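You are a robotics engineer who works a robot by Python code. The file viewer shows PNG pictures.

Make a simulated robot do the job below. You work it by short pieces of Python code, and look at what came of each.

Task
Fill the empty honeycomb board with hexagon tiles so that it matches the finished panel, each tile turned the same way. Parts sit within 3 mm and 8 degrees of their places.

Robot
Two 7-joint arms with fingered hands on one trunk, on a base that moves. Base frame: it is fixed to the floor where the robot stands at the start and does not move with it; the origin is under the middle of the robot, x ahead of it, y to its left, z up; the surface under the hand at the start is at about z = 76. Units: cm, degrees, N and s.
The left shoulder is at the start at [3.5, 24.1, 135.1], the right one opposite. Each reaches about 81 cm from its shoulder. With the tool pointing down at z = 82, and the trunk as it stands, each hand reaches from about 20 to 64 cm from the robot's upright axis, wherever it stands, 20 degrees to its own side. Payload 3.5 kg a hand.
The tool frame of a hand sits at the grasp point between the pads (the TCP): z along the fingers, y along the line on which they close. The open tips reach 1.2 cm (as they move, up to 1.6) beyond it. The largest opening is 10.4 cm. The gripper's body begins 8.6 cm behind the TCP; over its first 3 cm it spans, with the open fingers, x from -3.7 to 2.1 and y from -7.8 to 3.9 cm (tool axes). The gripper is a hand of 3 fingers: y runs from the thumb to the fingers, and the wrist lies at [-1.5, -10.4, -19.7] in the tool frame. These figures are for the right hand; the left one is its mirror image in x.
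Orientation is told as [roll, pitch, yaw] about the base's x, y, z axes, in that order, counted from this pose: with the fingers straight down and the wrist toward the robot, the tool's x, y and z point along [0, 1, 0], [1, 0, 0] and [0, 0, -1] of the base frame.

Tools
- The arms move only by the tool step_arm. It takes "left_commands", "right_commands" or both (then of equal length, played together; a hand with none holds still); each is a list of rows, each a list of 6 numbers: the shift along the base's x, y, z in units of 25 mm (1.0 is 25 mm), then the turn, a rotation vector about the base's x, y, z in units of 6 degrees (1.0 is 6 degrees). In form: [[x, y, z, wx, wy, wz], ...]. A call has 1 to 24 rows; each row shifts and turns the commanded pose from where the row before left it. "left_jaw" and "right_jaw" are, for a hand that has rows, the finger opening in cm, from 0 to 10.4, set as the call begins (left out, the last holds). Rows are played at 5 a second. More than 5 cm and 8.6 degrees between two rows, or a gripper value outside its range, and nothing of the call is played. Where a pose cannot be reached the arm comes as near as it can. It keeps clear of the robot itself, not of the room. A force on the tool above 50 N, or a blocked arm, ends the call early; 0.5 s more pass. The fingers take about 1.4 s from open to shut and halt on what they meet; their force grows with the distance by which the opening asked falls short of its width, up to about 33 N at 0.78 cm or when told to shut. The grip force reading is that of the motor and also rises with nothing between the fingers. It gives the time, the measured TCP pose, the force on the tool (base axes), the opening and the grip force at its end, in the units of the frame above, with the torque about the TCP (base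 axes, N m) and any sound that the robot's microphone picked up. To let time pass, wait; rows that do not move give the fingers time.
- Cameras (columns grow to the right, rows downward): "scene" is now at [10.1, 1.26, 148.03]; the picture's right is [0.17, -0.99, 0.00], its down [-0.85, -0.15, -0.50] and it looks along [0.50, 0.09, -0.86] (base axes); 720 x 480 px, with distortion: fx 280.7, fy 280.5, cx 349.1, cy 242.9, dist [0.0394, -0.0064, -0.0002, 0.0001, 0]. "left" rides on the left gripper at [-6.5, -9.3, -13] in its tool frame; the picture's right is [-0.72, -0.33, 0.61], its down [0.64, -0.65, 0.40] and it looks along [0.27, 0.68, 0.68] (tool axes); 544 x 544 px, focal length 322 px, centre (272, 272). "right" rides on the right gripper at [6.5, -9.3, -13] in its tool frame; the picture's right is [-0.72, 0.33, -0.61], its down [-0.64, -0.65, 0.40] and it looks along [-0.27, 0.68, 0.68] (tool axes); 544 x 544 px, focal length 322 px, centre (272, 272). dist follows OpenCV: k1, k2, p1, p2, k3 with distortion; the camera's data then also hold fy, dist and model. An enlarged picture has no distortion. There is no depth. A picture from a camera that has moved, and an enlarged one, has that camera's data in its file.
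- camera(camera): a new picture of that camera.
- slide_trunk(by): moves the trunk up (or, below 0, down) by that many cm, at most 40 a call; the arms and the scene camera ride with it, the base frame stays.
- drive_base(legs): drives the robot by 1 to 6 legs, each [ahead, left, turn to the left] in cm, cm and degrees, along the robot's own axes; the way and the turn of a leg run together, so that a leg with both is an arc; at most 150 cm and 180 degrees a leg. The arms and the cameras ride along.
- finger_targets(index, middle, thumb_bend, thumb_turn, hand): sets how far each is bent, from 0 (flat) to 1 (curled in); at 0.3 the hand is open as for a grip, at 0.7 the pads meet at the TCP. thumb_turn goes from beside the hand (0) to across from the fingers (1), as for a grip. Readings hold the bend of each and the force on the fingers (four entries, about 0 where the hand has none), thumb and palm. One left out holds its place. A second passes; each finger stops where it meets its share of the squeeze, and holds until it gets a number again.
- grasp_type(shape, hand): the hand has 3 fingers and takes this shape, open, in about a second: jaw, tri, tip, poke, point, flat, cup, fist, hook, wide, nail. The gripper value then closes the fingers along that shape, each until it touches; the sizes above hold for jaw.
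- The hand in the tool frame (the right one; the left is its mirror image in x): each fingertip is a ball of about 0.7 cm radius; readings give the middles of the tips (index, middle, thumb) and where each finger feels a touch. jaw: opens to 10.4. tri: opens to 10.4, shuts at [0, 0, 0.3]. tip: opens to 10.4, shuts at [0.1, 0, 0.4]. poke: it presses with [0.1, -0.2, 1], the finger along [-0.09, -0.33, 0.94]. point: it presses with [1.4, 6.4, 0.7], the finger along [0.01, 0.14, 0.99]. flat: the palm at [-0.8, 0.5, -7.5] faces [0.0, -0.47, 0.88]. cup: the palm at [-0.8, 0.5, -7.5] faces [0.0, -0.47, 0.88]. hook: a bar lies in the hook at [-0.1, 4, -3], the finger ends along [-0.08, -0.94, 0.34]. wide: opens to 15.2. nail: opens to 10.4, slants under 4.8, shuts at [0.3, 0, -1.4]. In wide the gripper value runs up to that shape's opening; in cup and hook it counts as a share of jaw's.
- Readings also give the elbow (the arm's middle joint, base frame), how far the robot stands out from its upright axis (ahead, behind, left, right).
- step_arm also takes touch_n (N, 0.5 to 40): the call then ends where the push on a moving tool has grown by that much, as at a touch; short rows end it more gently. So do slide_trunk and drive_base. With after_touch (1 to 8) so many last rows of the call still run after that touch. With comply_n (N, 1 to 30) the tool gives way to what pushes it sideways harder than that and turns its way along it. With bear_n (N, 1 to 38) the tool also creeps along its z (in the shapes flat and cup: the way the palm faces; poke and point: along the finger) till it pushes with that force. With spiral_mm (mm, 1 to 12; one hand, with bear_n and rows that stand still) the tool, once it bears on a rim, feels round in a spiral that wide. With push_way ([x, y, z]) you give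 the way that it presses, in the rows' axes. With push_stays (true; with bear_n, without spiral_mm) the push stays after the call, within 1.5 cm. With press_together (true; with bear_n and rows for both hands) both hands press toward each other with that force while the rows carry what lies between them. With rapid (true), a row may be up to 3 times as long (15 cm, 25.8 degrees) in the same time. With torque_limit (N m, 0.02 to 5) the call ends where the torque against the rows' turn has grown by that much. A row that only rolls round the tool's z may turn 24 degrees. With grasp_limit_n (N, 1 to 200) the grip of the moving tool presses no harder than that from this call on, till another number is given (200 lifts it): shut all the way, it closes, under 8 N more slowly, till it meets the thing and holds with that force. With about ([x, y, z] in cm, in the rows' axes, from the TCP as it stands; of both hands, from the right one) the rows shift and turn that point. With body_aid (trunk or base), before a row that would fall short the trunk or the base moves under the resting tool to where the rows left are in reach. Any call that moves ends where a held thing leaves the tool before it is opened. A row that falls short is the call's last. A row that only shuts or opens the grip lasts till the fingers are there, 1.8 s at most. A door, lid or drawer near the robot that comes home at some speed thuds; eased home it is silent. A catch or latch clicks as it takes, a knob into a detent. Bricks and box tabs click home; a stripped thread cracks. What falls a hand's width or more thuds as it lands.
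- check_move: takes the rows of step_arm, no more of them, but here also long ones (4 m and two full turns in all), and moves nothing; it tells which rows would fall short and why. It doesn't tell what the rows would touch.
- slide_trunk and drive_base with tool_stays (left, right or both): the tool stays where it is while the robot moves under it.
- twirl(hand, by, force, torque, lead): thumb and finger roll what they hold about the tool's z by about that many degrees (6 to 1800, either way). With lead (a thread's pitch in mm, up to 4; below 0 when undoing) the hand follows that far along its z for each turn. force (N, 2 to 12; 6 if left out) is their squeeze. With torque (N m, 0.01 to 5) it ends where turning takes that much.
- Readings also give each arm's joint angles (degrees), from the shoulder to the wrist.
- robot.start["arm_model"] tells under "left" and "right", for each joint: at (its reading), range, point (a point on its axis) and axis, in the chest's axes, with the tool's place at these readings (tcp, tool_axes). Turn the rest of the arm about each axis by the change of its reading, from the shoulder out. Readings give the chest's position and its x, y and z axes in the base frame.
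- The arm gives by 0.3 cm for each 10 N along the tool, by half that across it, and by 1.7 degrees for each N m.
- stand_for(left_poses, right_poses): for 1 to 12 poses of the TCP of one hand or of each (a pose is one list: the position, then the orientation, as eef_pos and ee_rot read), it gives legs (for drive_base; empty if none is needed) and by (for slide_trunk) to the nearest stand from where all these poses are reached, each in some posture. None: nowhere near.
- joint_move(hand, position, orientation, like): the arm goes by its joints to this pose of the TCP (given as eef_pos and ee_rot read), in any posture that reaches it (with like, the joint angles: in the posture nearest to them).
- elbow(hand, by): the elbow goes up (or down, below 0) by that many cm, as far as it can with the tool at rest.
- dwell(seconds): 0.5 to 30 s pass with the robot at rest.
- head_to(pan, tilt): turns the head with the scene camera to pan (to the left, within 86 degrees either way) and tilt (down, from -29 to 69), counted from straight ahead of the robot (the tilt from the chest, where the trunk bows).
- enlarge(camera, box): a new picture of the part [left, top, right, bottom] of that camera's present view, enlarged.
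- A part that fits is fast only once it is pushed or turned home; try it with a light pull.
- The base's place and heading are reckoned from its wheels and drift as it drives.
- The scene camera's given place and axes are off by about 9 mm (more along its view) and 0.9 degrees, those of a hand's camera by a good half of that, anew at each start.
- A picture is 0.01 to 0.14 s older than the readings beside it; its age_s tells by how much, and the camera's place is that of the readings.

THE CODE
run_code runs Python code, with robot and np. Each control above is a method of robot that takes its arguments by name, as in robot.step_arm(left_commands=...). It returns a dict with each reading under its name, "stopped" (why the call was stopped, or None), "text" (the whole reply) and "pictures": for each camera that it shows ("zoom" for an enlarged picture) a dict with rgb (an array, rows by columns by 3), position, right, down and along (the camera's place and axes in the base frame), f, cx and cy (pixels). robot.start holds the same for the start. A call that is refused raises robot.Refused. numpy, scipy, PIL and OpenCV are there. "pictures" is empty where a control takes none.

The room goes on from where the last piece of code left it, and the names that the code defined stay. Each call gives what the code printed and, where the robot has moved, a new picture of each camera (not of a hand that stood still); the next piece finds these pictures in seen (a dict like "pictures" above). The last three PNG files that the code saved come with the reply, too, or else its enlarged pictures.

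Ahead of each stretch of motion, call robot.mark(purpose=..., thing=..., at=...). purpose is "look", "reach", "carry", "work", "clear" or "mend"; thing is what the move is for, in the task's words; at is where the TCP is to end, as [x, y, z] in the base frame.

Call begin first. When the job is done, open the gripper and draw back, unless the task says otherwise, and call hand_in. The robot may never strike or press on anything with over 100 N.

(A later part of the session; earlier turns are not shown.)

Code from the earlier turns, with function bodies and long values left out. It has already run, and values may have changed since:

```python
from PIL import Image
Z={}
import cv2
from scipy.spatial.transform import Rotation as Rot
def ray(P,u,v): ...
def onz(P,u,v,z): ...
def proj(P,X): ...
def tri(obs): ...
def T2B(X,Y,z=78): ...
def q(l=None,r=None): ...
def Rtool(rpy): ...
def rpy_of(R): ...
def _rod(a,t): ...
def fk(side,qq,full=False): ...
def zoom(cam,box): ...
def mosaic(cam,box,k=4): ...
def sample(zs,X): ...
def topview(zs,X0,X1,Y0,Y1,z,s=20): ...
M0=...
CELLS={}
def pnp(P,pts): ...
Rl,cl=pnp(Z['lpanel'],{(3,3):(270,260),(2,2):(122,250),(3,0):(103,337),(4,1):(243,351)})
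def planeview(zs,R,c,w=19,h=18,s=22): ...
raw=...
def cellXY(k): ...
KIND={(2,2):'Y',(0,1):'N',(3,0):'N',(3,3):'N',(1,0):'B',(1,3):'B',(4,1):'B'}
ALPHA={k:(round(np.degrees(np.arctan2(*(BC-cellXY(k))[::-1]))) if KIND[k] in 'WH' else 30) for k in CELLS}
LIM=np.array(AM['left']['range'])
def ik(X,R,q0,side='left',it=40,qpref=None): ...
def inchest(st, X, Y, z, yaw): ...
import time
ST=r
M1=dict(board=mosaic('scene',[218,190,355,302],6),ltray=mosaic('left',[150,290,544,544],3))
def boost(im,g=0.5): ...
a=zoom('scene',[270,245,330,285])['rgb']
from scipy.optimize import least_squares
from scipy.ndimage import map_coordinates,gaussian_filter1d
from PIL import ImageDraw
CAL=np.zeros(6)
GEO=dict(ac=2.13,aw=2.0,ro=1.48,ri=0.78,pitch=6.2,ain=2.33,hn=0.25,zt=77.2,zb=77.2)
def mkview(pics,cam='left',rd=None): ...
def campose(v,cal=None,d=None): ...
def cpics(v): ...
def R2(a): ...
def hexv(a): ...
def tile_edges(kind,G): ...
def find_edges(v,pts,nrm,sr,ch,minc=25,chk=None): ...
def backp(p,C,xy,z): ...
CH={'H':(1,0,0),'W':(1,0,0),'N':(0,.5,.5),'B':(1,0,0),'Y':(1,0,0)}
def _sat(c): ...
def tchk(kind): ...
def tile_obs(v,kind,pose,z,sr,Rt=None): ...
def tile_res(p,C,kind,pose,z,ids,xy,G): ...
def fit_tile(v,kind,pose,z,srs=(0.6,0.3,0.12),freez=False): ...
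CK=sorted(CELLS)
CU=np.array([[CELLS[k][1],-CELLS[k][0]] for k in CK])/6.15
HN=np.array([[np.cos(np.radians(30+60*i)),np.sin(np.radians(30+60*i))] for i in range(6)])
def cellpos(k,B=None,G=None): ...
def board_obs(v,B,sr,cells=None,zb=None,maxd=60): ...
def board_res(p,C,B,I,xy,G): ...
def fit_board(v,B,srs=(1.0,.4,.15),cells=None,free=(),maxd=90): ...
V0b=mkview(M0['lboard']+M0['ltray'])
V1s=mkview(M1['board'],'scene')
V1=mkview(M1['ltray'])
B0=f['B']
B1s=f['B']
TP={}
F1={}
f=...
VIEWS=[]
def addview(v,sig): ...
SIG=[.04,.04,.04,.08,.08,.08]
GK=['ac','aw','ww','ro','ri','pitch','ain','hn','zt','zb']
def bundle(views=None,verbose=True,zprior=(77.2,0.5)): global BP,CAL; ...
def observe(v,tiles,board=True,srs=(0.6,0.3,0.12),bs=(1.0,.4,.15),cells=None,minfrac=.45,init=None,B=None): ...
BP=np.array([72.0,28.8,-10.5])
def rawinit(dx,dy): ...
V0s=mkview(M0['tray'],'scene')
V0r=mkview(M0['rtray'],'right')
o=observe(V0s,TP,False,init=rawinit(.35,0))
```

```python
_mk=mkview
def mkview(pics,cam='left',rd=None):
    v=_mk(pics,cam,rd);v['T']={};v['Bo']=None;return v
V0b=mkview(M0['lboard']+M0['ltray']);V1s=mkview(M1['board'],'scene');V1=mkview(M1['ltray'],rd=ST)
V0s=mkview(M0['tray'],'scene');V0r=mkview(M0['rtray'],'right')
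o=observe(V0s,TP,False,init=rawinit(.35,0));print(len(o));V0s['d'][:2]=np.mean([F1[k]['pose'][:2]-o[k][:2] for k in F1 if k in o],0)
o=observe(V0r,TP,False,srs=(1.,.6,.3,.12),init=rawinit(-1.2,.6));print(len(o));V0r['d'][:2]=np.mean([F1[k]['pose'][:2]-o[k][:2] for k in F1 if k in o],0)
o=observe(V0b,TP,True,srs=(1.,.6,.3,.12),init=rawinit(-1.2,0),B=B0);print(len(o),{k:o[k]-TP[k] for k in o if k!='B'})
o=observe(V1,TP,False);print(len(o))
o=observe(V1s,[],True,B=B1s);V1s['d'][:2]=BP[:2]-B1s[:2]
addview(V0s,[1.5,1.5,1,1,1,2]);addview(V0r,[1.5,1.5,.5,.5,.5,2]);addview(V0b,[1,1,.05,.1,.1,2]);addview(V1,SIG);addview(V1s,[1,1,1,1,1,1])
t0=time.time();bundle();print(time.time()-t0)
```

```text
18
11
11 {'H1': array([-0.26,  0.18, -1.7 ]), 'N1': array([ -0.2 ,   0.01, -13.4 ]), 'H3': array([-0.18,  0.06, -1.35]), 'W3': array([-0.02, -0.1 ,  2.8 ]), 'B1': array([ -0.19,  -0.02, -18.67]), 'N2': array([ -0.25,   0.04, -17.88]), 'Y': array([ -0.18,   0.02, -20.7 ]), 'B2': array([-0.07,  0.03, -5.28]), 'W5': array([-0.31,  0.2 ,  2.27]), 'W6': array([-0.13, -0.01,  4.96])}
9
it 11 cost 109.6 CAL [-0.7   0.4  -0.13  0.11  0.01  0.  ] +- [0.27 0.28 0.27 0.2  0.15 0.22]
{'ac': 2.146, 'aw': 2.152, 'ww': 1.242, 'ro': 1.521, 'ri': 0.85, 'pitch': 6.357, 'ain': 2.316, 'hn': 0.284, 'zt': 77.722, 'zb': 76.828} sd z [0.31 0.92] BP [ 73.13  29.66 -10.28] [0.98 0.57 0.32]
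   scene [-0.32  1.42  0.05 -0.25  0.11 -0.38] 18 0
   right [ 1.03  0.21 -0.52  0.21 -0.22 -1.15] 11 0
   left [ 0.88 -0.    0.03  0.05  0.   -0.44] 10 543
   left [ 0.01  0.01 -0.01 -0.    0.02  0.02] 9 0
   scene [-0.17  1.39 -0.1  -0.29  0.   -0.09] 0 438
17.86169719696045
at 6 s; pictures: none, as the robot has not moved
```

```python
def reobs(views,srs=(0.35,0.15),bs=(.4,.15),tiles=None):
    for v in views:
        hb=v['Bo'] is not None;ks=list(v['T']) if tiles is None else tiles;v['T']={}
        observe(v,ks,hb,srs=srs,bs=bs,cells=v.get('cells'))
for k in TP:
    if k[0] in 'NBY': TP[k][2]=raw[k][2]-11
for it in range(2):
    reobs([V0s,V0r,V0b,V1],srs=(.6,.3,.12),tiles=list(TP));reobs([V1s]);bundle()
def overlay(v,x0,x1,y0,y1,z,s=25,tiles=(),board=False,extra=()):
    r_=x1-(np.arange(int((x1-x0)*s))+.5)/s;c_=y1-(np.arange(int((y1-y0)*s))+.5)/s
    G=np.stack(np.broadcast_arrays(r_[:,None],c_[None,:],z),-1).astype(float)
    im=Image.fromarray(sample(cpics(v),G).astype(np.uint8));d=ImageDraw.Draw(im)
    px=lambda p:((y1-p[1])*s-.5,(x1-p[0])*s-.5)
    for k,pose in [(k,TP[k]) for k in tiles]+list(extra):
        for a,b in tile_edges(k[0],GEO): d.line([px(R2(pose[2])@a+pose[:2]),px(R2(pose[2])@b+pose[:2])],fill=(255,0,255))
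        d.text(px(pose[:2]),k,fill=(255,0,0))
    if board:
        for k in CK:
            h=hexv(GEO['ain'])@R2(BP[2]+30).T+cellpos(k);d.line([px(p) for p in list(h)+[h[0]]],fill=(0,255,255))
    return im
overlay(V0s,30,81,-24,13,GEO['zt'],20,TP).save('a.png')
for k in TP: print(k,TP[k],[len(v['T'][k][0]) if k in v['T'] else 0 for v in VIEWS])
```

```text
it 11 cost 91.2 CAL [-0.68  0.35 -0.11  0.12  0.02  0.01] +- [0.27 0.28 0.27 0.2  0.15 0.22]
{'ac': 2.147, 'aw': 2.156, 'ww': 1.24, 'ro': 1.524, 'ri': 0.851, 'pitch': 6.356, 'ain': 2.315, 'hn': 0.28, 'zt': 77.707, 'zb': 76.817} sd z [0.31 0.92] BP [ 73.12  29.59 -10.29] [0.98 0.57 0.32]
   scene [-0.32  1.35  0.06 -0.24  0.12 -0.39] 16 0
   right [ 1.03  0.15 -0.52  0.21 -0.21 -1.16] 11 0
   left [ 0.84 -0.01  0.03  0.05  0.01 -0.44] 11 540
   left [ 0.01  0.01 -0.01 -0.01  0.02  0.01] 8 0
   scene [-0.16  1.36 -0.11 -0.31  0.01 -0.11] 0 455
it 5 cost 87.7 CAL [-0.68  0.36 -0.12  0.12  0.02  0.01] +- [0.27 0.28 0.27 0.2  0.15 0.22]
{'ac': 2.147, 'aw': 2.152, 'ww': 1.241, 'ro': 1.524, 'ri': 0.851, 'pitch': 6.355, 'ain': 2.315, 'hn': 0.282, 'zt': 77.704, 'zb': 76.818} sd z [0.31 0.92] BP [ 73.12  29.6  -10.3 ] [0.98 0.57 0.32]
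   scene [-0.32  1.36  0.06 -0.24  0.12 -0.39] 15 0
   right [ 1.02  0.16 -0.52  0.21 -0.21 -1.16] 11 0
   left [ 0.85 -0.01  0.03  0.06  0.01 -0.44] 10 541
   left [ 0.01  0.01 -0.01 -0.01  0.02  0.02] 8 0
   scene [-0.16  1.37 -0.12 -0.3   0.01 -0.11] 0 455
H1 [ 73.06   1.62 168.23] [60, 60, 60, 57, 0]
W1 [72.01 -5.04 54.25] [52, 0, 0, 0, 0]
N1 [ 69.89 -11.95  -3.69] [72, 72, 72, 0, 0]
H2 [ 70.74 -19.22  48.4 ] [0, 0, 0, 0, 0]
W2 [197.78   7.82  54.45] [0, 0, 0, 0, 0]
H3 [ 64.31 -10.67 168.45] [60, 60, 60, 0, 0]
W3 [ 63.25 -17.34  47.45] [56, 0, 56, 0, 0]
B1 [ 57.59  -9.63 -14.55] [72, 72, 72, 36, 0]
W4 [ 56.57 -16.31 106.16] [56, 56, 0, 56, 0]
N2 [ 52.94   4.73 -16.6 ] [72, 50, 72, 0, 0]
Y [ 51.91  -1.95 -16.9 ] [72, 72, 72, 58, 0]
B2 [ 50.89  -8.6  -13.46] [72, 72, 40, 60, 0]
N3 [ 46.78 -15.08 -31.04] [72, 72, 0, 72, 0]
W5 [ 46.22   5.77 -61.87] [56, 0, 53, 0, 0]
H4 [  44.71   -8.41 -102.02] [60, 60, 0, 59, 0]
W6 [39.52  6.79 58.74] [56, 0, 56, 0, 0]
H5 [152.65  57.42  -1.85] [0, 0, 0, 0, 0]
H6 [170.59 -78.47 105.4 ] [0, 0, 0, 0, 0]
B3 [ 36.44 -13.21  -8.48] [72, 72, 0, 72, 0]
at 6 s; pictures: a.png
```

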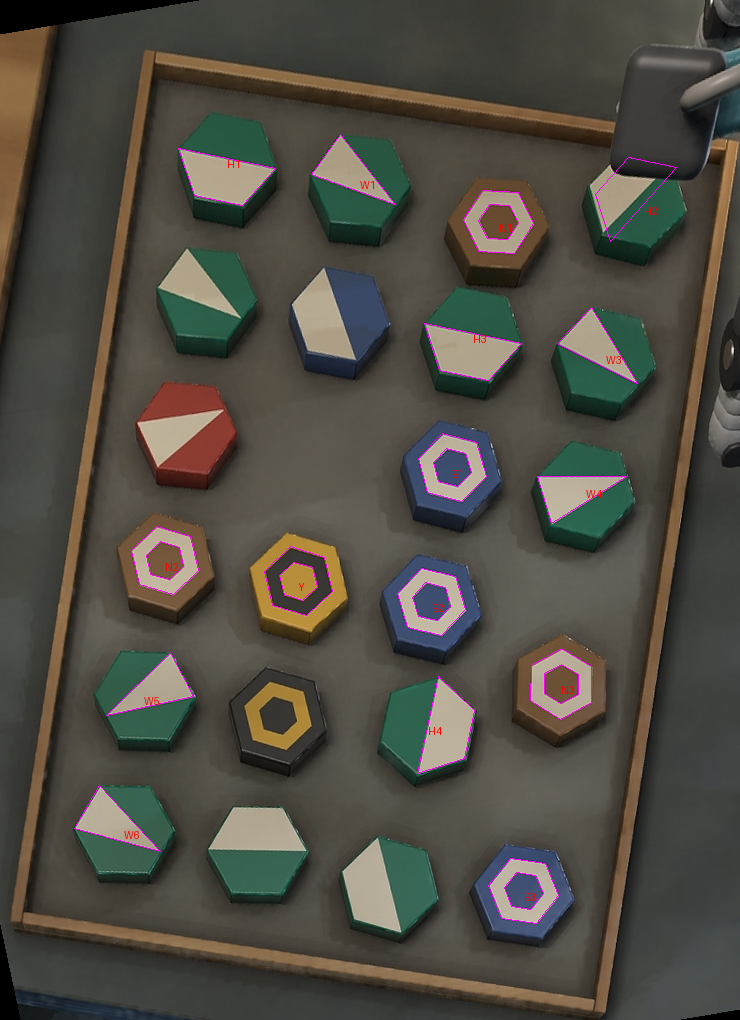

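```python
ZPR=[77.2,0.5];ZBPR=[77.2,1.0]
def bundle(views=None,verbose=True,nit=6):
    global CAL,BP
    views=views or VIEWS;tk=sorted(TP);nt=len(tk);ng=len(GK)
    x0=np.r_[CAL,[GEO[k] for k in GK],BP,np.concatenate([TP[k] for k in tk]),np.concatenate([v['d'] for v in views])]
    oT=9+ng;oV=oT+3*nt;TI={k:oT+3*i for i,k in enumerate(tk)}
    def fun(x,meta=False):
        G=dict(zip(GK,x[6:6+ng]));out=[];W=[];oV_=[];oT_=[]
        for i,v in enumerate(views):
            d=x[oV+6*i:oV+6*i+6];p,C=campose(v,x[:6],d)
            def add(e,w,t,rob=True):
                out.append(e)
                if meta:
                    sc=max(.03,np.median(np.abs(e))*2)
                    W.append(1/w/np.sqrt(1+(e/sc)**2) if rob else np.ones(len(e)));oV_.append(np.full(len(e),oV+6*i));oT_.append(np.full(len(e),t))
            for k,(ids,xy) in v['T'].items():
                j=TI[k];add(tile_res(p,C,k[0],x[j:j+3],G['zt'],ids,xy,G),0.012*max(1,np.hypot(*(x0[j:j+2]-p[:2]))/25,(p[2]-77)/25)*np.sqrt(max(1,len(ids)/10)),j)
            if v['Bo'] is not None:
                I,xy=v['Bo'];add(board_res(p,C,x[6+ng:9+ng],I,xy,G),0.015*max(1,(p[2]-77)/25)*np.sqrt(max(1,len(I)/60)),-1)
            add(d/v['sig'],1,-1,False)
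        e=np.r_[x[:3]/.4,x[3:6]/.35,(G['zt']-ZPR[0])/ZPR[1],(G['zb']-ZBPR[0])/ZBPR[1],(x[6+ng:oV]-x0[6+ng:oV])*.01];out.append(e)
        if meta: return np.concatenate(out),np.concatenate(W+[np.ones(len(e))]),np.concatenate(oV_+[np.full(len(e),-1)]),np.concatenate(oT_+[np.full(len(e),-1)])
        return np.concatenate(out)
    x=x0.copy()
    for it in range(nit):
        r0,W,ov,ot=fun(x,True);J=np.zeros((len(r0),len(x)))
        for j in range(oT):
            y=x.copy();y[j]+=1e-4;J[:,j]=(fun(y)-r0)/1e-4
        for j in range(3):
            y=x.copy();y[oT+j:oV:3]+=1e-4;g=(fun(y)-r0)/1e-4;m=ot>=0;J[np.where(m)[0],ot[m]+j]=g[m]
        for j in range(6):
            y=x.copy();y[oV+j::6]+=1e-4;g=(fun(y)-r0)/1e-4;m=ov>=0;J[np.where(m)[0],ov[m]+j]=g[m]
        J*=W[:,None];H=J.T@J+1e-3*np.eye(len(x));dx=-np.linalg.solve(H,J.T@(r0*W));x=x+dx
        if np.abs(dx).max()<5e-3: break
    sd=np.sqrt(np.diag(np.linalg.inv(H)))
    CAL=x[:6].copy();GEO.update({k:float(a) for k,a in zip(GK,x[6:6+ng])});BP=x[6+ng:9+ng].copy()
    for k in tk: TP[k]=x[TI[k]:TI[k]+3].copy()
    for i,v in enumerate(views): v['d']=x[oV+6*i:oV+6*i+6].copy()
    if verbose:
        print('it',it,'cost',round(((fun(x)*W)**2).sum(),1),'CAL',CAL,'+-',sd[:6]);print({k:round(GEO[k],3) for k in GK},'sd z',sd[4+ng:6+ng],'BP',BP,sd[6+ng:9+ng])
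        for v in views[-8:]: print('  ',v['cam'],v['d'],len(v['T']),0 if v['Bo'] is None else len(v['Bo'][0]))
for k,(u,v_,a) in dict(W2=(207,294,48),H5=(257,850,-1),H6=(388,886,104),H2=(634,202,46)).items(): TP[k]=np.array([81-v_/20,13-u/20,a])
for it in range(2):
    reobs([V0s,V0r,V0b,V1],srs=(.6,.3,.12),tiles=list(TP));reobs([V1s]);bundle()
overlay(V0s,30,81,-24,13,GEO['zt'],20,TP).save('a.png')
for k in TP: print(k,TP[k],[len(v['T'][k][0]) if k in v['T'] else 0 for v in VIEWS])
```

```text
it 3 cost 89.1 CAL [-0.16 -0.22 -0.06  0.01 -0.03 -0.08] +- [0.31 0.33 0.3  0.21 0.15 0.22]
{'ac': 2.135, 'aw': 2.15, 'ww': 1.235, 'ro': 1.516, 'ri': 0.849, 'pitch': 6.273, 'ain': 2.285, 'hn': 0.277, 'zt': 77.716, 'zb': 77.242} sd z [0.31 0.93] BP [ 72.06  28.7  -10.17] [1.01 0.6  0.33]
   scene [-0.68  0.62 -0.24 -0.26  0.11 -0.26] 18 0
   right [ 0.59 -0.5  -0.69  0.21 -0.22 -1.02] 11 0
   left [ 0.17 -0.04  0.    0.05  0.   -0.45] 11 542
   left [ 0.   -0.    0.   -0.03  0.03  0.  ] 9 0
   scene [-0.48  0.73 -0.5  -0.32 -0.01  0.01] 0 455
it 2 cost 88.4 CAL [-0.15 -0.21 -0.06  0.01 -0.04 -0.07] +- [0.31 0.33 0.3  0.21 0.15 0.22]
{'ac': 2.135, 'aw': 2.148, 'ww': 1.235, 'ro': 1.515, 'ri': 0.848, 'pitch': 6.274, 'ain': 2.286, 'hn': 0.282, 'zt': 77.729, 'zb': 77.235} sd z [0.31 0.93] BP [ 72.07  28.7  -10.17] [1.01 0.6  0.33]
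   scene [-0.66  0.62 -0.25 -0.26  0.11 -0.26] 18 0
   right [ 0.59 -0.5  -0.69  0.21 -0.22 -1.02] 11 0
   left [ 0.17 -0.04  0.    0.05 -0.   -0.45] 11 542
   left [ 0.   -0.    0.   -0.02  0.02  0.  ] 9 0
   scene [-0.48  0.72 -0.5  -0.32 -0.01  0.01] 0 455
H1 [ 72.45   1.01 168.36] [60, 60, 60, 58, 0]
W1 [71.42 -5.63 54.34] [52, 0, 0, 0, 0]
N1 [ 69.32 -12.51  -3.58] [72, 72, 72, 0, 0]
H2 [ 70.9 -18.7  46. ] [0, 0, 0, 0, 0]
W2 [65.75  2.01 53.95] [47, 0, 47, 0, 0]
H3 [ 63.76 -11.24 168.64] [60, 60, 60, 0, 0]
W3 [ 62.73 -17.88  47.46] [56, 0, 56, 0, 0]
B1 [ 57.08 -10.23 -14.42] [72, 72, 72, 36, 0]
W4 [ 56.07 -16.87 106.3 ] [56, 56, 0, 56, 0]
N2 [ 52.41   4.06 -16.47] [72, 50, 72, 0, 0]
Y [ 51.41  -2.58 -16.73] [72, 72, 72, 58, 0]
B2 [ 50.4   -9.22 -13.34] [72, 72, 40, 60, 0]
N3 [ 46.32 -15.68 -30.88] [72, 72, 0, 72, 0]
W5 [ 45.72   5.08 -61.72] [56, 0, 53, 0, 0]
H4 [  44.24   -9.05 -101.88] [60, 60, 0, 58, 0]
W6 [39.04  6.08 58.88] [56, 0, 56, 0, 0]
H5 [38.02 -0.55 -0.76] [60, 0, 0, 0, 0]
H6 [ 36.32  -7.15 104.06] [60, 0, 0, 60, 0]
B3 [ 36.02 -13.84  -8.35] [72, 72, 0, 72, 0]
at 6 s; pictures: a.png
```

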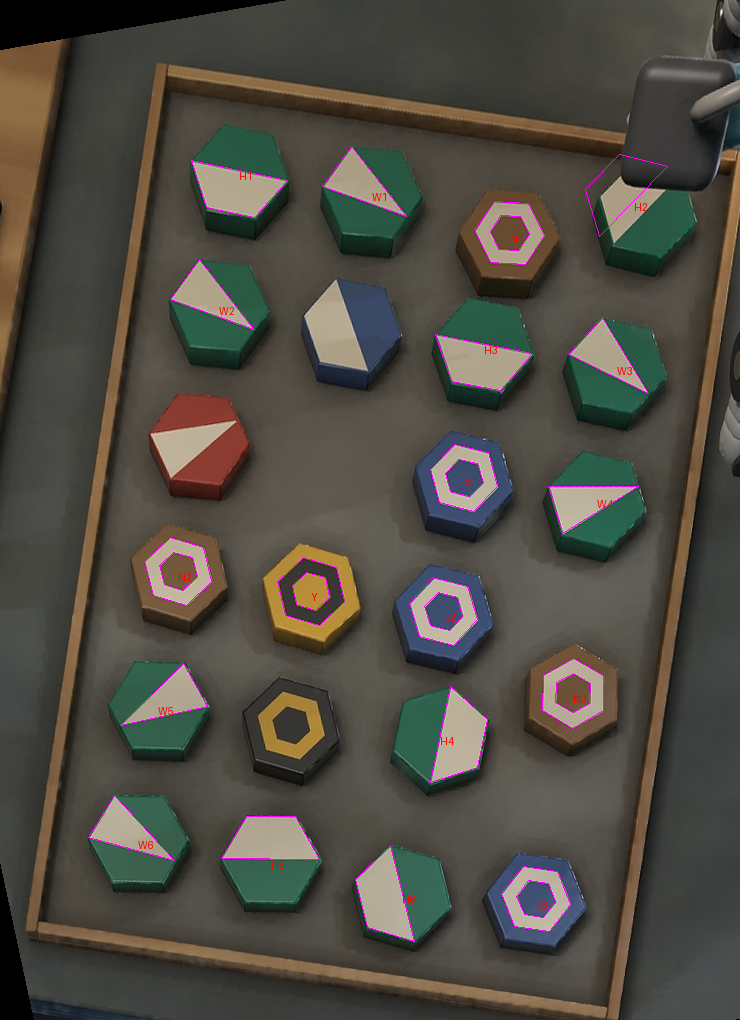

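```python
from scipy.optimize import linear_sum_assignment
TP['H2']=np.array([70.4,-19.3,46.]);reobs([V0r,V0b],srs=(.6,.3,.12),tiles=list(TP))
for v in (V0r,V0b):
    f=fit_tile(v,'H',TP['H2'],GEO['zt']);print(f and (f['pose'],f['frac'],f['rms']))
OTHER={'xb':np.array([81-328/20,13-351/20,-10.]),'xr':np.array([81-441/20,13-200/20,-8.]),'xk':np.array([81-726/20,13-291/20,-16.])}
TRAY=np.array([(81-80/20,13-170/20),(81-160/20,13-745/20),(81-995/20,13-607/20),(81-922/20,13-42/20)])
def segd(p,a,b):
    t=np.clip((p-a)@(b-a)/((b-a)@(b-a)),0,1);return np.linalg.norm(p-a-t*(b-a))
def polyd(p,V): return min(segd(p,V[i],V[(i+1)%len(V)]) for i in range(len(V)))
def tips_xy(c,yaw,w):
    ey=R2(yaw)@[1,0];ex=R2(yaw)@[0,1]
    return [c+ey*(w/2+.7)-.85*ex,c+ey*(w/2+.7)+.85*ex,c-ey*(w/2+.7)-.28*ex]
def tray_room(k,yaw,present,w=5.3):
    m=9
    for p in tips_xy(TP[k][:2],yaw,w):
        m=min(m,polyd(p,TRAY)-.7)
        for j,q_ in list(OTHER.items())+[(j,TP[j]) for j in present if j!=k]:
            m=min(m,polyd(p,hexv(2.2)@R2(q_[2]).T+q_[:2])-.7)
    return m
CHp=np.array(ST['chest position']);CHR=np.array(ST['chest axes']).T
PAN=[cl+a*Rl[:,0]+b*Rl[:,1] for a in np.linspace(-17,17.5,12) for b in np.linspace(-16,16,12)]
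def reach(p,yaw,z=78.):
    q_,e,pt=ik(CHR.T@(np.r_[p,z]-CHp),CHR.T@Rtool([0,0,yaw]),[30,30,-30,90,0,-60,0],it=30,qpref=np.array([0,30,-30,0,0,0,0]))
    pt=pt@CHR.T+CHp;arm=np.r_[np.linspace(pt[3],pt[5],6),np.linspace(pt[5],np.r_[p,z],5)]
    dp=np.linalg.norm(arm[:,None]-np.array(PAN)[None],axis=2).min()
    return e<.3,q_,np.minimum(q_-LIM[:,0],LIM[:,1]-q_).min(),dp
wrap=lambda a:(a+180)%360-180
RP={};RC={}
for k in TP:
    s=''
    for i in range(6):
        y=wrap(TP[k][2]+60*i)
        if -115<y<95:
            ok,q_,m,dp=reach(TP[k][:2],y);RP[k,i]=(y,ok,q_,m,tray_room(k,y,TP))
    print(k,' | '.join('%4d e%3d m%2d room%5.2f'%(v[0],v[2][3],v[3],v[4]) if v[1] else '%4d --'%v[0] for v in sorted([v for kk,v in RP.items() if kk[0]==k],key=lambda v:v[0])))
for c in CK:
    for y in (-90,-30,30,90):
        ok,q_,m,dp=reach(cellpos(c),y+BP[2],78.8);RC[c,y]=(y+BP[2],ok,q_,m,dp)
    print(c,' | '.join('%4d e%3d m%2d pan%3d'%(v[0],v[2][3],v[3],v[4]) if v[1] else '%4d --'%v[0] for v in [RC[c,y] for y in (-90,-30,30,90)]))
```

```text
None
None
H1  -71 e 75 m67 room 0.43 |  -11 e 93 m49 room-0.07 |   48 e 75 m17 room 0.16
W1  -65 e 77 m66 room 0.92 |   -5 e 87 m42 room 0.05 |   54 e 60 m16 room 0.42
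N1  -63 e 76 m60 room 0.48 |   -3 e 80 m38 room-0.48 |   56 e 41 m18 room 0.60
H2  -74 e 54 m52 room 0.37 |  -14 e 64 m42 room-0.68 |   46 --
W2  -66 e 96 m47 room 0.63 |   -6 e107 m36 room 0.45 |   53 e 89 m12 room 0.09
H3  -71 e 89 m54 room 0.33 |  -11 e 95 m36 room-0.67 |   48 e 69 m11 room 0.75
W3  -72 e 81 m55 room 0.54 |  -12 e 84 m36 room 0.47 |   47 e 49 m14 room 0.71
B1  -74 e102 m41 room 0.17 |  -14 e107 m32 room 0.46 |   45 e 85 m 8 room 1.31
W4  -73 e 95 m48 room 0.43 |  -13 e 96 m30 room 0.46 |   46 e 67 m 6 room 0.78
N2  -76 e119 m24 room 0.08 |  -16 e129 m14 room 0.28 |   43 e117 m10 room 0.27
Y  -76 e118 m25 room 0.09 |  -16 e124 m19 room 0.48 |   43 e108 m 8 room 0.92
B2  -73 e115 m28 room 1.13 |  -13 e115 m27 room-0.11 |   46 e 94 m 5 room 0.77
N3  -90 e107 m36 room-0.03 |  -30 e111 m32 room 1.39 |   29 e 90 m 7 room 1.10 |   89 --
W5  -61 e132 m11 room 0.71 |   -1 e133 m10 room 0.35 |   58 e120 m 5 room 0.01
H4 -101 e116 m27 room 0.49 |  -41 e124 m19 room 0.27 |   18 e110 m12 room-0.17 |   78 --
W6  -61 e138 m 5 room 0.89 |   -1 e136 m 7 room 0.45 |   58 e125 m 4 room 0.03
H5  -60 e136 m 7 room 1.24 |    0 e129 m14 room 0.34 |   59 e114 m 0 room 0.07
H6  -75 e130 m13 room 0.02 |  -15 e124 m19 room-0.34 |   44 e106 m 2 room 0.43
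B3  -68 e122 m21 room 0.24 |   -8 e110 m18 room 0.23 |   51 --
(0, 0) -100 -- |  -40 -- |   19 e 60 m57 pan 17 |   79 e 27 m25 pan 26
(0, 1) -100 -- |  -40 e 43 m41 pan 15 |   19 e 70 m59 pan 22 |   79 e 40 m30 pan 30
(0, 2) -100 -- |  -40 e 58 m56 pan 19 |   19 e 76 m51 pan 25 |   79 e 45 m24 pan 34
(1, 0) -100 -- |  -40 e 34 m32 pan  6 |   19 e 72 m40 pan 14 |   79 e 55 m30 pan 22
(1, 1) -100 -- |  -40 e 58 m41 pan 11 |   19 e 82 m44 pan 19 |   79 e 63 m22 pan 27
(1, 2) -100 -- |  -40 e 71 m39 pan 16 |   19 e 88 m50 pan 24 |   79 e 68 m17 pan 32
(1, 3) -100 e 33 m31 pan 21 |  -40 e 80 m43 pan 20 |   19 e 92 m43 pan 27 |   79 e 69 m14 pan 37
(2, 0) -100 -- |  -40 e 45 m25 pan  2 |   19 e 79 m31 pan 11 |   79 e 69 m28 pan 18
(2, 1) -100 -- |  -40 e 66 m32 pan  7 |   19 e 90 m34 pan 17 |   79 e 78 m20 pan 23
(2, 2) -100 -- |  -40 e 80 m31 pan 13 |   19 e 98 m37 pan 22 |   79 e 83 m15 pan 28
(2, 3) -100 e 55 m45 pan 16 |  -40 e 90 m34 pan 19 |   19 e103 m40 pan 26 |   79 e 86 m13 pan 32
(2, 4) -100 e 66 m48 pan 20 |  -40 e 97 m37 pan 23 |   19 e106 m37 pan 28 |   79 e 85 m12 pan 38
(3, 0) -100 -- |  -40 e 71 m15 pan  4 |   19 e 96 m27 pan 13 |   79 e 88 m20 pan 17
(3, 1) -100 -- |  -40 e 85 m 7 pan 10 |   19 e105 m29 pan 19 |   79 e 95 m13 pan 22
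(3, 2) -100 -- |  -40 e 96 m28 pan 16 |   19 e111 m32 pan 25 |   79 e 99 m11 pan 27
(3, 3) -100 e 78 m42 pan 18 |  -40 e105 m29 pan 22 |   19 e115 m28 pan 29 |   79 e100 m11 pan 33
(4, 0) -100 e 57 m28 pan  3 |  -40 e 88 m 8 pan  9 |   19 e109 m23 pan 16 |   79 e103 m15 pan 17
(4, 1) -100 e 74 m29 pan  9 |  -40 -- |   19 e117 m24 pan 22 |   79 e108 m10 pan 22
(4, 2) -100 e 86 m30 pan 15 |  -40 e110 m23 pan 21 |   19 e122 m21 pan 28 |   79 e111 m 9 pan 28
at 6 s; pictures: none, as the robot has not moved
```

```python
def pen(q_,m): return max(0,55-q_[3])*1.5+max(0,14-m)*4
def options(k,c,present):
    out=[]
    for (kk,i),(yp,ok,q_,m,room) in RP.items():
        if kk!=k or not ok: continue
        room=RM[k,i] if present is None else tray_room(k,yp,present)
        for y in (-90,-30,30,90):
            yc,ok2,q2,m2,dp=RC[c,y]
            if not ok2 or dp<10.5: continue
            if k[0] in 'HW' and abs(wrap(TP[k][2]+yc-yp-ALPHA[c]-BP[2]))>5: continue
            out.append((pen(q_,m)+pen(q2,m2)+max(0,15-dp)*6+max(0,.3-room)*120+abs(yc-yp)*.3+abs(yp+10)*.1+abs(y-15)*.1,i,yp,y,room))
    return sorted(out)
RM={kk:v[4] for kk,v in RP.items()}
def assign():
    A={}
    for kind in 'YNBHW':
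        ts=[k for k in TP if k[0]==kind];cs=[c for c in CK if KIND[c]==kind]
        M=np.array([[ (options(k,c,None) or [(999,)])[0][0] for c in cs] for k in ts])
        for a,b in zip(*linear_sum_assignment(M)): A[cs[b]]=(ts[a],options(ts[a],cs[b],None)[:2])
    return A
A=assign()
for c in CK: print(c,A[c][0],[tuple(np.round(o,2).tolist()) for o in A[c][1]])
```

```text
(0, 0) H6 [(72.81, 3.0, -75.94, 30.0, 0.02), (154.49, 4.0, -15.94, 90.0, -0.34)]
(0, 1) N3 [(18.8, 0.0, -30.88, 30.0, 1.39), (26.08, 0.0, -30.88, -30.0, 1.39)]
(0, 2) H3 [(26.49, 4.0, 48.64, 30.0, 0.75), (129.9, 3.0, -11.36, -30.0, -0.67)]
(1, 0) B3 [(20.97, 0.0, -8.35, 30.0, 0.23), (42.44, 0.0, -8.35, 90.0, 0.23)]
(1, 1) W2 [(56.87, 4.0, -66.05, 90.0, 0.63)]
(1, 2) W1 [(32.71, 4.0, -65.66, 30.0, 0.92), (63.84, 5.0, -5.66, 90.0, 0.05)]
(1, 3) B2 [(20.79, 5.0, -73.34, -30.0, 1.13), (35.79, 5.0, -73.34, 30.0, 1.13)]
(2, 0) H1 [(57.06, 2.0, -71.64, 30.0, 0.43), (79.77, 3.0, -11.64, 90.0, -0.07)]
(2, 1) W4 [(59.93, 3.0, -73.7, 90.0, 0.43)]
(2, 2) Y [(13.14, 0.0, -16.73, 30.0, 0.48), (20.95, 0.0, -16.73, -30.0, 0.48)]
(2, 3) W6 [(34.74, 5.0, -1.12, 30.0, 0.45), (48.63, 4.0, -61.12, -30.0, 0.89)]
(2, 4) H2 [(21.69, 4.0, -74.0, -30.0, 0.37), (130.11, 5.0, -14.0, 30.0, -0.68)]
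(3, 0) N2 [(22.73, 0.0, -16.47, 30.0, 0.28), (38.4, 1.0, 43.53, 30.0, 0.27)]
(3, 1) W5 [(24.72, 1.0, -1.72, 30.0, 0.35), (78.39, 0.0, -61.72, -30.0, 0.71)]
(3, 2) W3 [(13.04, 5.0, -12.54, -30.0, 0.47), (24.44, 0.0, 47.46, 30.0, 0.71)]
(3, 3) N1 [(16.88, 5.0, -63.58, -30.0, 0.48), (26.84, 5.0, -63.58, -90.0, 0.48)]
(4, 0) H4 [(27.39, 1.0, -41.88, 30.0, 0.27), (90.66, 2.0, 18.12, 90.0, -0.17)]
(4, 1) B1 [(12.22, 0.0, -14.42, 30.0, 0.46), (38.26, 1.0, 45.58, 30.0, 1.31)]
(4, 2) H5 [(8.6, 0.0, -0.76, 30.0, 0.34), (40.89, 5.0, -60.76, -30.0, 1.24)]
at 6 s; pictures: none, as the robot has not moved
```

```python
import random,math
def room_to(k,yaw,V): return min(polyd(p,V)-.7 for p in tips_xy(TP[k][:2],yaw,5.3))
FIX={};NB={}
for (k,i),(yp,ok,q_,m,room) in RP.items():
    FIX[k,i]=min([room_to(k,yp,TRAY)]+[room_to(k,yp,hexv(2.2)@R2(o[2]).T+o[:2]) for o in OTHER.values()])
    NB[k,i]={j:d for j in TP if j!=k and (d:=room_to(k,yp,hexv(2.2)@R2(TP[j][2]).T+TP[j][:2]))<.5}
OPT={}
for k in TP:
    for c in CK:
        if KIND[c]!=k[0]: continue
        o=[]
        for (kk,i),(yp,ok,q_,m,room) in RP.items():
            if kk!=k or not ok: continue
            for y in (-90,-30,30,90):
                yc,ok2,q2,m2,dp=RC[c,y]
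                if not ok2 or dp<10.5: continue
                if k[0] in 'HW' and abs(wrap(TP[k][2]+yc-yp-ALPHA[c]-BP[2]))>5: continue
                nb=[j for j in CK if j!=c and abs(abs((cellpos(j)-cellpos(c))@(R2(yc)@[1,0]))-GEO['pitch'])<.1 and np.linalg.norm(cellpos(j)-cellpos(c))<7]
                o.append((pen(q_,m)+pen(q2,m2)+max(0,15-dp)*6+((yc-yp)/15)**2+((yp+15)/20)**2+((y-15)/20)**2,i,yp,y,nb))
        OPT[k,c]=o
def total(seq,detail=False):
    present=set(TP);filled=set();tot=0;last=-49;det=[]
    for k,c in seq:
        best=(500,None)
        for o in OPT[k,c]:
            room=min([FIX[k,o[1]]]+[d for j,d in NB[k,o[1]].items() if j in present])
            nn=sum(j in filled for j in o[4])
            v=o[0]+max(0,.4-room)*100+nn*nn*3+((o[2]-last)/25)**2
            if v<best[0]: best=(v,o,room,nn)
        tot+=best[0];present.discard(k);filled.add(c)
        if best[1]: last=best[1][3]-10;det.append((k,c,round(best[1][2]),best[1][3],round(best[2],2),best[3],round(best[0])))
    return det if detail else tot
random.seed(1);bestall=None
for rep in range(3):
    seq=[('Y',(2,2))]+[(A[c][0],c) for c in CK if c!=(2,2)];cur=total(seq);N=25000
    for it in range(N):
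        T=12*(1-it/N)**2+.05;s=list(seq);i,j=random.sample(range(1,19),2);u=random.random()
        if u<.5: s.insert(j,s.pop(i))
        else:
            js=[j for j in range(1,19) if j!=i and s[j][0][0]==s[i][0][0]];j=random.choice(js)
            s[i],s[j]=((s[i][0],s[j][1]),(s[j][0],s[i][1])) if u<.75 else ((s[j][0],s[i][1]),(s[i][0],s[j][1]))
        v=total(s)
        if v<cur or random.random()<math.exp((cur-v)/T): seq,cur=s,v
    print(cur)
    if bestall is None or cur<bestall[0]: bestall=(cur,seq)
PLAN=total(bestall[1],True)
for p in PLAN: print(p)
```

```text
696.2271550975545
698.4052208899532
697.6017775233051
('Y', (2, 2), -17, 30, np.float64(0.48), 0, 8)
('N2', (0, 1), -16, 30, np.float64(0.28), 0, 20)
('W5', (3, 1), -2, 30, np.float64(0.45), 0, 20)
('H4', (4, 0), -42, 30, np.float64(0.27), 0, 39)
('W1', (1, 1), -66, 90, np.float64(0.92), 0, 126)
('N1', (3, 0), 56, 30, np.float64(2.34), 1, 52)
('B3', (1, 0), -8, 30, np.float64(0.23), 0, 25)
('W3', (3, 2), -13, -30, np.float64(0.47), 0, 10)
('H6', (0, 2), -76, -30, np.float64(1.53), 0, 25)
('H2', (2, 4), -74, -30, np.float64(0.37), 0, 24)
('W2', (1, 2), -66, 30, np.float64(0.63), 1, 44)
('B1', (1, 3), -14, -30, np.float64(0.46), 0, 10)
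('W4', (2, 1), -74, 90, np.float64(0.43), 1, 132)
('W6', (2, 3), -1, 30, np.float64(0.72), 1, 43)
('B2', (4, 1), -13, 30, np.float64(4.63), 1, 10)
('H3', (0, 0), -11, 30, np.float64(4.12), 1, 9)
('N3', (3, 3), -31, -30, np.float64(1.39), 1, 13)
('H1', (2, 0), -72, 30, np.float64(0.58), 1, 72)
('H5', (4, 2), -1, 30, np.float64(0.34), 1, 13)
at 6 s; pictures: none, as the robot has not moved
```

```python
def rows_between(poses):
    """poses: list of (xyz, R) -> rows"""
    out=[]
    for (p0,Ra),(p1,Rb) in zip(poses[:-1],poses[1:]):
        out.append([float(a) for a in np.r_[(np.array(p1)-np.array(p0))/2.5,np.degrees(Rot.from_matrix(Rb@Ra.T).as_rotvec())/6]])
    return out
def cur(rd): return np.array(rd['left_eef_pos'],float),Rtool(rd['left_ee_rot'])
RD=ST
for k,c,yp,y,*_ in PLAN:
    a=TP[k][:2];b=cellpos(c);yc=y+BP[2];Ra=Rtool([0,0,yp]);Rb=Rtool([0,0,yc])
    ps=[cur(RD),(np.r_[a,83],Ra),(np.r_[a,77.8],Ra),(np.r_[a,83],Ra),(np.r_[(a+b)/2,85],Rtool([0,0,(yp+yc)/2])),(np.r_[b,83],Rb),(np.r_[b,78.6],Rb)]
    t=robot.check_move(left_commands=rows_between(ps));print(k,c,t['text'].replace('\n',' | ')[:400])
```

```text
Y (2, 2) every row is in reach | left fingertips at the last pose, as now bent (base frame): [[77.7, 30.2, 78.3], [77.2, 31.8, 78.2], [66.5, 26.8, 78.5]]
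N2 (0, 1) left hand would fall short: row 1 (row 1: joint 4, 6 at its end (1 is at the shoulder); short by 23.0 cm and 33.0 degrees; another posture of the arm reaches the last pose; with body_aid the robot looks for a place from which the rows are in reach) | left fingertips at the last pose, as now bent (base frame): [[88.4, 28.2, 78.3], [87.9, 29.9, 78.2], [77.2, 24.8, 78.5]]
W5 (3, 1) left hand would fall short: row 1, 2, 3, 4, 5, 6 (row 1: joint 4, 6 at its end (1 is at the shoulder); short by 22.3 cm and 46.0 degrees; another posture of the arm reaches the last pose; with body_aid the robot looks for a place from which the rows are in reach) | left fingertips at the last pose, as now bent (base frame): [[72.9, 34.2, 78.3], [72.4, 35.9, 78.2], [61.7, 30.8, 78.5]]
H4 (4, 0) left hand would fall short: row 4 (row 4: joint 4 at its end (1 is at the shoulder); short by 8.7 cm and 11.0 degrees; another posture of the arm reaches the last pose; with body_aid the robot looks for a place from which the rows are in reach) | left fingertips at the last pose, as now bent (base frame): [[68.1, 38.3, 78.3], [67.6, 39.9, 78.2], [56.9, 34.8, 78.5]]
W1 (1, 1) every row is in reach | left fingertips at the last pose, as now bent (base frame): [[79.5, 36.5, 78.3], [77.9, 36.9, 78.2], [76.9, 25.1, 78.5]]
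N1 (3, 0) every row is in reach | left fingertips at the last pose, as now bent (base frame): [[74.0, 40.4, 78.3], [73.5, 42.0, 78.2], [62.8, 37.0, 78.5]]
B3 (1, 0) every row is in reach | left fingertips at the last pose, as now bent (base frame): [[84.7, 38.5, 78.3], [84.2, 40.1, 78.2], [73.5, 35.1, 78.5]]
W3 (3, 2) every row is in reach | left fingertips at the last pose, as now bent (base frame): [[70.2, 22.4, 78.3], [71.4, 23.7, 78.2], [61.6, 30.4, 78.5]]
H6 (0, 2) left hand would fall short: row 1 (row 1: joint 4, 6 at its end (1 is at the shoulder); short by 15.4 cm and 25.0 degrees; another posture of the arm reaches the last pose; with body_aid the robot looks for a place from which the rows are in reach) | left fingertips at the last pose, as now bent (base frame): [[85.7, 16.5, 78.3], [86.9, 17.7, 78.2], [77.1, 24.5, 78.5]]
H2 (2, 4) every row is in reach | left fingertips at the last pose, as now bent (base frame): [[73.9, 12.2, 78.3], [75.1, 13.5, 78.2], [65.3, 20.2, 78.5]]
W2 (1, 2) every row is in reach | left fingertips at the last pose, as now bent (base frame): [[82.5, 26.1, 78.3], [82.0, 27.7, 78.2], [71.3, 22.7, 78.5]]
B1 (1, 3) every row is in reach | left fingertips at the last pose, as now bent (base frame): [[79.8, 14.3, 78.3], [81.0, 15.6, 78.2], [71.2, 22.4, 78.5]]
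W4 (2, 1) every row is in reach | left fingertips at the last pose, as now bent (base frame): [[74.8, 40.5, 78.3], [73.1, 40.9, 78.2], [72.1, 29.1, 78.5]]
W6 (2, 3) left hand would fall short: row 1, 2, 3, 4, 5, 6 (row 1: joint 4, 6 at its end (1 is at the shoulder); short by 23.5 cm and 48.0 degrees; another posture of the arm reaches the last pose; with body_aid the robot looks for a place from which the rows are in reach) | left fingertips at the last pose, as now bent (base frame): [[76.6, 24.0, 78.3], [76.1, 25.6, 78.2], [65.4, 20.6, 78.5]]
B2 (4, 1) every row is in reach | left fingertips at the last pose, as now bent (base frame): [[67.0, 32.1, 78.3], [66.5, 33.7, 78.2], [55.8, 28.7, 78.5]]
H3 (0, 0) every row is in reach | left fingertips at the last pose, as now bent (base frame): [[89.5, 34.4, 78.3], [89.0, 36.1, 78.2], [78.3, 31.0, 78.5]]
N3 (3, 3) every row is in reach | left fingertips at the last pose, as now bent (base frame): [[69.1, 16.3, 78.3], [70.3, 17.5, 78.2], [60.5, 24.3, 78.5]]
H1 (2, 0) every row is in reach | left fingertips at the last pose, as now bent (base frame): [[79.9, 42.5, 78.3], [79.4, 44.1, 78.2], [68.7, 39.1, 78.5]]
H5 (4, 2) left hand would fall short: row 1, 2, 3, 4, 5 (row 1: joint 4, 6 at its end (1 is at the shoulder); short by 18.7 cm and 47.0 degrees; another posture of the arm reaches the last pose; with body_aid the robot looks for a place from which the rows are in reach) | left fingertips at the last pose, as now bent (base frame): [[65.9, 25.9, 78.3], [65.4, 27.5, 78.2], [54.7, 22.5, 78.5]]
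at 6 s; pictures: scene
```

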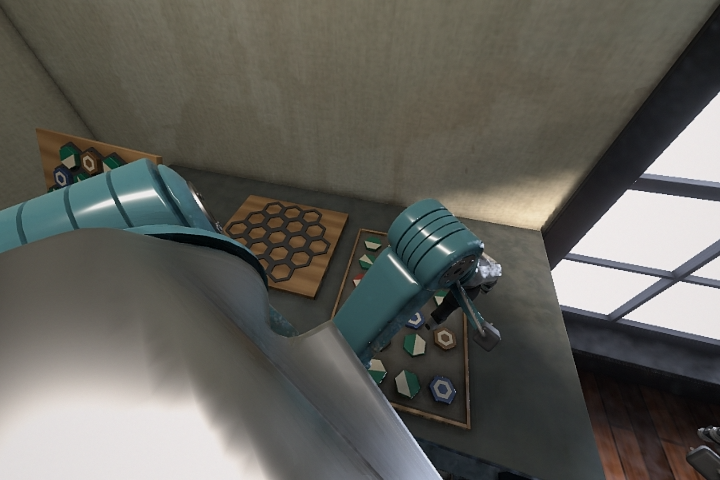

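```python
SH=CHp+CHR@np.array([2,24.05,0]);print('shoulder',SH)
def midpt(a,b,ym):
    m=(a+b)/2
    for i in range(40):
        w=m+R2(ym)@[-10.4,1.5]
        if np.linalg.norm(w-SH[:2])>20: break
        m=m+.5*(w-SH[:2])/np.linalg.norm(w-SH[:2])
    return m
prev=(cellpos((2,2)),19.8)
for k,c,yp,y,*_ in PLAN[1:]:
    a=TP[k][:2];b=cellpos(c);yc=y+BP[2];Ra=Rtool([0,0,yp]);Rb=Rtool([0,0,yc]);ym=(yp+yc)/2;y0=(prev[1]+yp)/2
    ps=[cur(RD),(np.r_[TP['Y'][:2],82],Rtool([0,0,-17])),(np.r_[prev[0],82],Rtool([0,0,prev[1]])),(np.r_[midpt(prev[0],a,y0),83],Rtool([0,0,y0])),(np.r_[a,81],Ra),(np.r_[a,77.6],Ra),(np.r_[a,81],Ra),(np.r_[midpt(a,b,ym),83],Rtool([0,0,ym])),(np.r_[b,81],Rb),(np.r_[b,78.4],Rb)]
    t=robot.check_move(left_commands=rows_between(ps));print(k,c,t['text'].split('\n')[0][:300]);prev=(b,yc)
```

```text
shoulder [ 28.61  17.05 122.99]
N2 (0, 1) every row is in reach
W5 (3, 1) every row is in reach
H4 (4, 0) every row is in reach
W1 (1, 1) every row is in reach
N1 (3, 0) every row is in reach
B3 (1, 0) every row is in reach
W3 (3, 2) every row is in reach
H6 (0, 2) every row is in reach
H2 (2, 4) every row is in reach
W2 (1, 2) every row is in reach
B1 (1, 3) every row is in reach
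W4 (2, 1) every row is in reach
W6 (2, 3) left hand would fall short: row 4 (row 4: joint 4 at its end (1 is at the shoulder); short by 9.4 cm and 16.0 degrees; another posture of the arm reaches the last pose; with body_aid the robot looks for a place from which the rows are in reach)
B2 (4, 1) every row is in reach
H3 (0, 0) every row is in reach
N3 (3, 3) every row is in reach
H1 (2, 0) every row is in reach
H5 (4, 2) left hand would fall short: row 4 (row 4: the arm would meet the robot's body; short by 0.6 cm and 0.0 degrees; another posture of the arm reaches the last pose; with body_aid the robot looks for a place from which the rows are in reach)
at 6 s; pictures: scene
```

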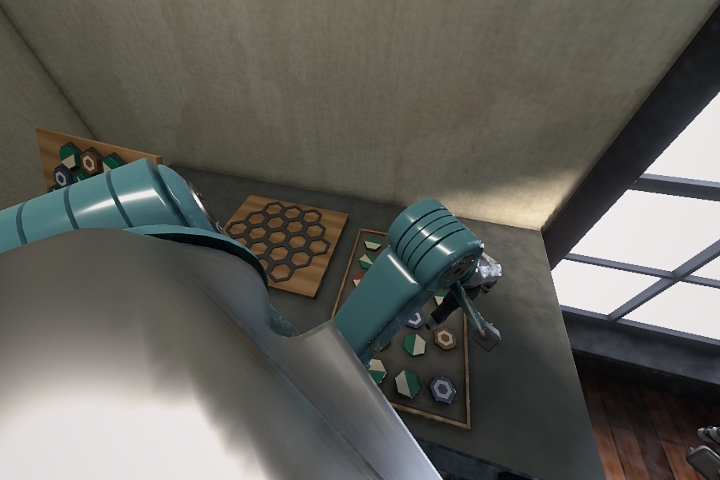

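```python
def ease(n,ramp=.3):
    t=(np.arange(n)+.5)/n;w=np.minimum(1,np.minimum(t,1-t)/ramp);w=np.sin(w*np.pi/2);return np.cumsum(w)/w.sum()
def yaw_of(rd): return rd['left_ee_rot'][2]
def travel(p0,R_0,p1,R_1,zc=None,up=(),mid=None,vmax=4.2,wmax=7.8,nmin=5):
    """straight lift by the steps in up, then an eased arc that tops out at zc"""
    ps=[(np.array(p0,float),R_0)]
    for dz in up: ps.append((ps[-1][0]+[0,0,dz],R_0))
    a=ps[-1][0];p1=np.array(p1,float);m=(a+p1)/2
    if mid is not None: m[:2]=2*np.array(mid)-m[:2]
    y0=rpy_of(R_0);y1=rpy_of(R_1)
    for n in range(nmin,25-len(up)):
        for ramp in (.35,.15):
            u=ease(n,ramp);t=(np.arange(n)+1)/n
            P=((1-u)**2)[:,None]*a+(2*u*(1-u))[:,None]*m+(u**2)[:,None]*p1
            if zc is not None:
                k0=min(4,n//2);k1=min(5,n//2);i=np.arange(n)+1
                P[:,2]=zc+(a[2]-zc)*(1-np.sin(np.minimum(1,i/k0)*np.pi/2))+(p1[2]-zc)*(1-np.cos(np.clip((i-(n-k1))/k1,0,1)*np.pi))/2
            st=np.linalg.norm(np.diff(np.r_[[a],P],axis=0),axis=1).max();rt=np.abs(y1-y0).max()*np.diff(np.r_[0,u]).max()
            good=st<=vmax and rt<=wmax
            if good or n<22-len(up): break
        if good: break
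    assert st<4.95 and rt<8.55,(st,rt)
    return rows_between(ps+[(P[i],Rtool(y0+(y1-y0)*u[i])) for i in range(n)])
def brief(r):
    print('t',r['t'],'stopped',r['stopped'],'pos',r['left_eef_pos'],'rot',r['left_ee_rot'],'F',r['left_force'],'w',r['left_grip_width'],'gf',r['left_grip_force'],'ff',r['left_finger forces'])
    print('   tips',r['left_fingertips'],'q',r['left_joint angles'],'chest',r['chest position'])
LOG=[]
def go(rows,check=True,**kw):
    global RD
    if check:
        t=robot.check_move(left_commands=rows)['text']
        if not t.startswith('every row'): raise RuntimeError(t)
    RD=robot.step_arm(left_commands=rows,**kw);LOG.append({k:v for k,v in RD.items() if k!='pictures'});brief(RD)
    extra=[l for l in RD['text'].split('\n') if l.split(':')[0] not in ST]
    if extra: print('   ',extra)
    return RD
XOFF=0.28
def grasp_pose(k,yp):
    y=TP[k][2]+60*round((yp-TP[k][2])/60);return TP[k][:2]-R2(y)@[0,XOFF],y
def lview(k=2):
    """whole left picture, sharp"""
    return mkview(mosaic('left',[0,0,544,544],k),rd=RD)
g,y=grasp_pose('Y',-17)
robot.mark(purpose='reach',thing='yellow ring tile',at=[float(g[0]),float(g[1]),77.6])
go(travel(*cur(RD),np.r_[g,81.3],Rtool([0,0,y]),vmax=3.2),left_jaw=5.4);
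```

```text
t 8.6 stopped None pos [51.19, -2.76, 81.23] rot [0.1, 0.3, -16.7] F [0.1, -0.6, 0.1] w 5.34 gf 0.0 ff [0.0, 0.0, 0.0, 0.0, 0.0, 0.0]
   tips [[-0.63, 3.38, 0.34], [1.09, 3.43, 0.38], [-0.03, -3.48, 0.31]] q [-11.3, 12.4, -7.4, 129.8, -16.1, -84.1, 43.6] chest [9.07, 2.88, 123.19]
    ["left joints allow a turn about the tool's z of: [270.0, -30.0]"]
at 9 s; pictures: scene, left
```

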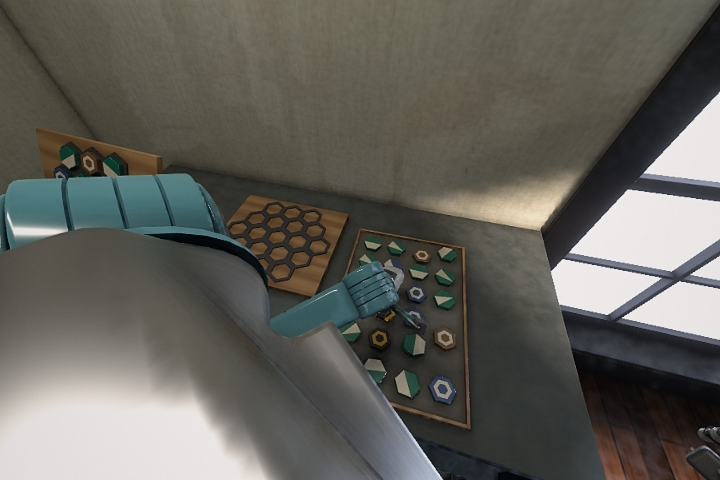

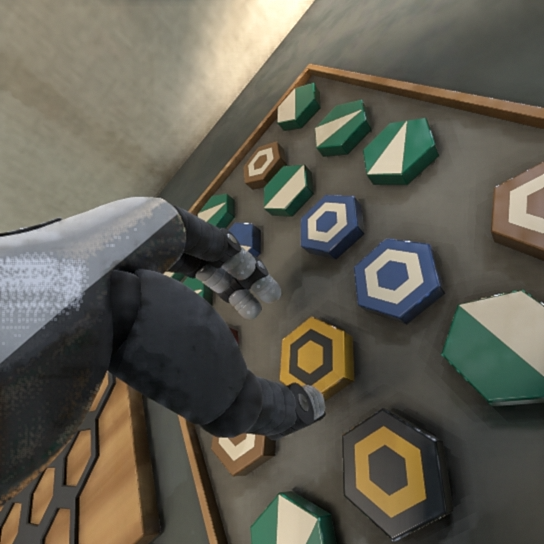

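```python
V2=lview(3);print(len(V2['pics']))
o=observe(V2,TP,True);print({k:(o[k]-(TP[k] if k!='B' else BP)) for k in o})
addview(V2,SIG);bundle()
def draw(v,box,polys=(),balls=()):
    P=zoom('left',box);p,C=campose(v);P=dict(P,position=p,right=C[:,0],down=C[:,1],along=C[:,2])
    im=Image.fromarray(P['rgb']);d=ImageDraw.Draw(im)
    for X,col in polys:
        uv=proj(P,X)-.5;d.line([tuple(a) for a in uv]+[tuple(uv[0])],fill=col)
    for X in balls:
        uv=proj(P,X)[0]-.5;rr=P['f']*.7/((X-p)@C[:,2]);d.ellipse([uv[0]-rr,uv[1]-rr,uv[0]+rr,uv[1]+rr],outline=(255,0,0))
    return im
def hex3(pose,a,z): return np.c_[hexv(a)@R2(pose[2]).T+pose[:2],np.full(6,z)]
def tipsW(rd):
    p,R=cur(rd);return np.array(rd['left_fingertips'])@R.T+p
zt=GEO['zt']
draw(V2,[205,245,365,445],[(hex3(TP['Y'],2.2,zt),(0,255,255)),(hex3(TP['Y'],2.2,zt-1.2),(255,0,255))],tipsW(RD)).resize((900,900)).save('a.png')
draw(V2,[295,180,395,280],[(hex3(TP['B1'],2.2,zt),(0,255,255)),(hex3(TP['B1'],2.2,zt-1.2),(255,0,255))]).resize((900,900)).save('b.png')
print(TP['Y'])
```

```text
16
{'N1': array([-0.05, -0.15, -0.02]), 'H3': array([-0.08, -0.14, -0.14]), 'W3': array([-0.1 , -0.17, -0.06]), 'B1': array([-0.11, -0.13, -0.07]), 'W4': array([-0.14, -0.16, -0.02]), 'Y': array([-0.14, -0.07,  0.09]), 'B2': array([-0.16, -0.12, -0.06]), 'H4': array([-0.21, -0.13,  0.02]), 'B': array([ 0.3 ,  0.78, -0.15])}
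it 4 cost 162.2 CAL [-0.09 -0.47  0.13  0.04 -0.02 -0.08] +- [0.19 0.14 0.19 0.2  0.14 0.22]
{'ac': 2.117, 'aw': 2.13, 'ww': 1.225, 'ro': 1.504, 'ri': 0.843, 'pitch': 6.185, 'ain': 2.266, 'hn': 0.342, 'zt': 77.914, 'zb': 77.723} sd z [0.25 0.25] BP [ 71.58  27.94 -10.26] [0.2  0.25 0.32]
   scene [-0.4   0.19 -0.5  -0.22  0.15 -0.3 ] 18 0
   right [ 0.64 -0.86 -0.77  0.25 -0.18 -1.06] 11 0
   left [ 0.03 -0.33 -0.02  0.1   0.07 -0.49] 11 542
   left [-0.01 -0.    0.02 -0.    0.   -0.01] 9 0
   scene [-0.21  0.45 -0.77 -0.35  0.03 -0.08] 0 455
   left [ 0.01  0.   -0.01 -0.07 -0.03  0.01] 8 101
[ 51.33  -2.97 -16.74]
at 9 s; pictures: a.png, b.png
```

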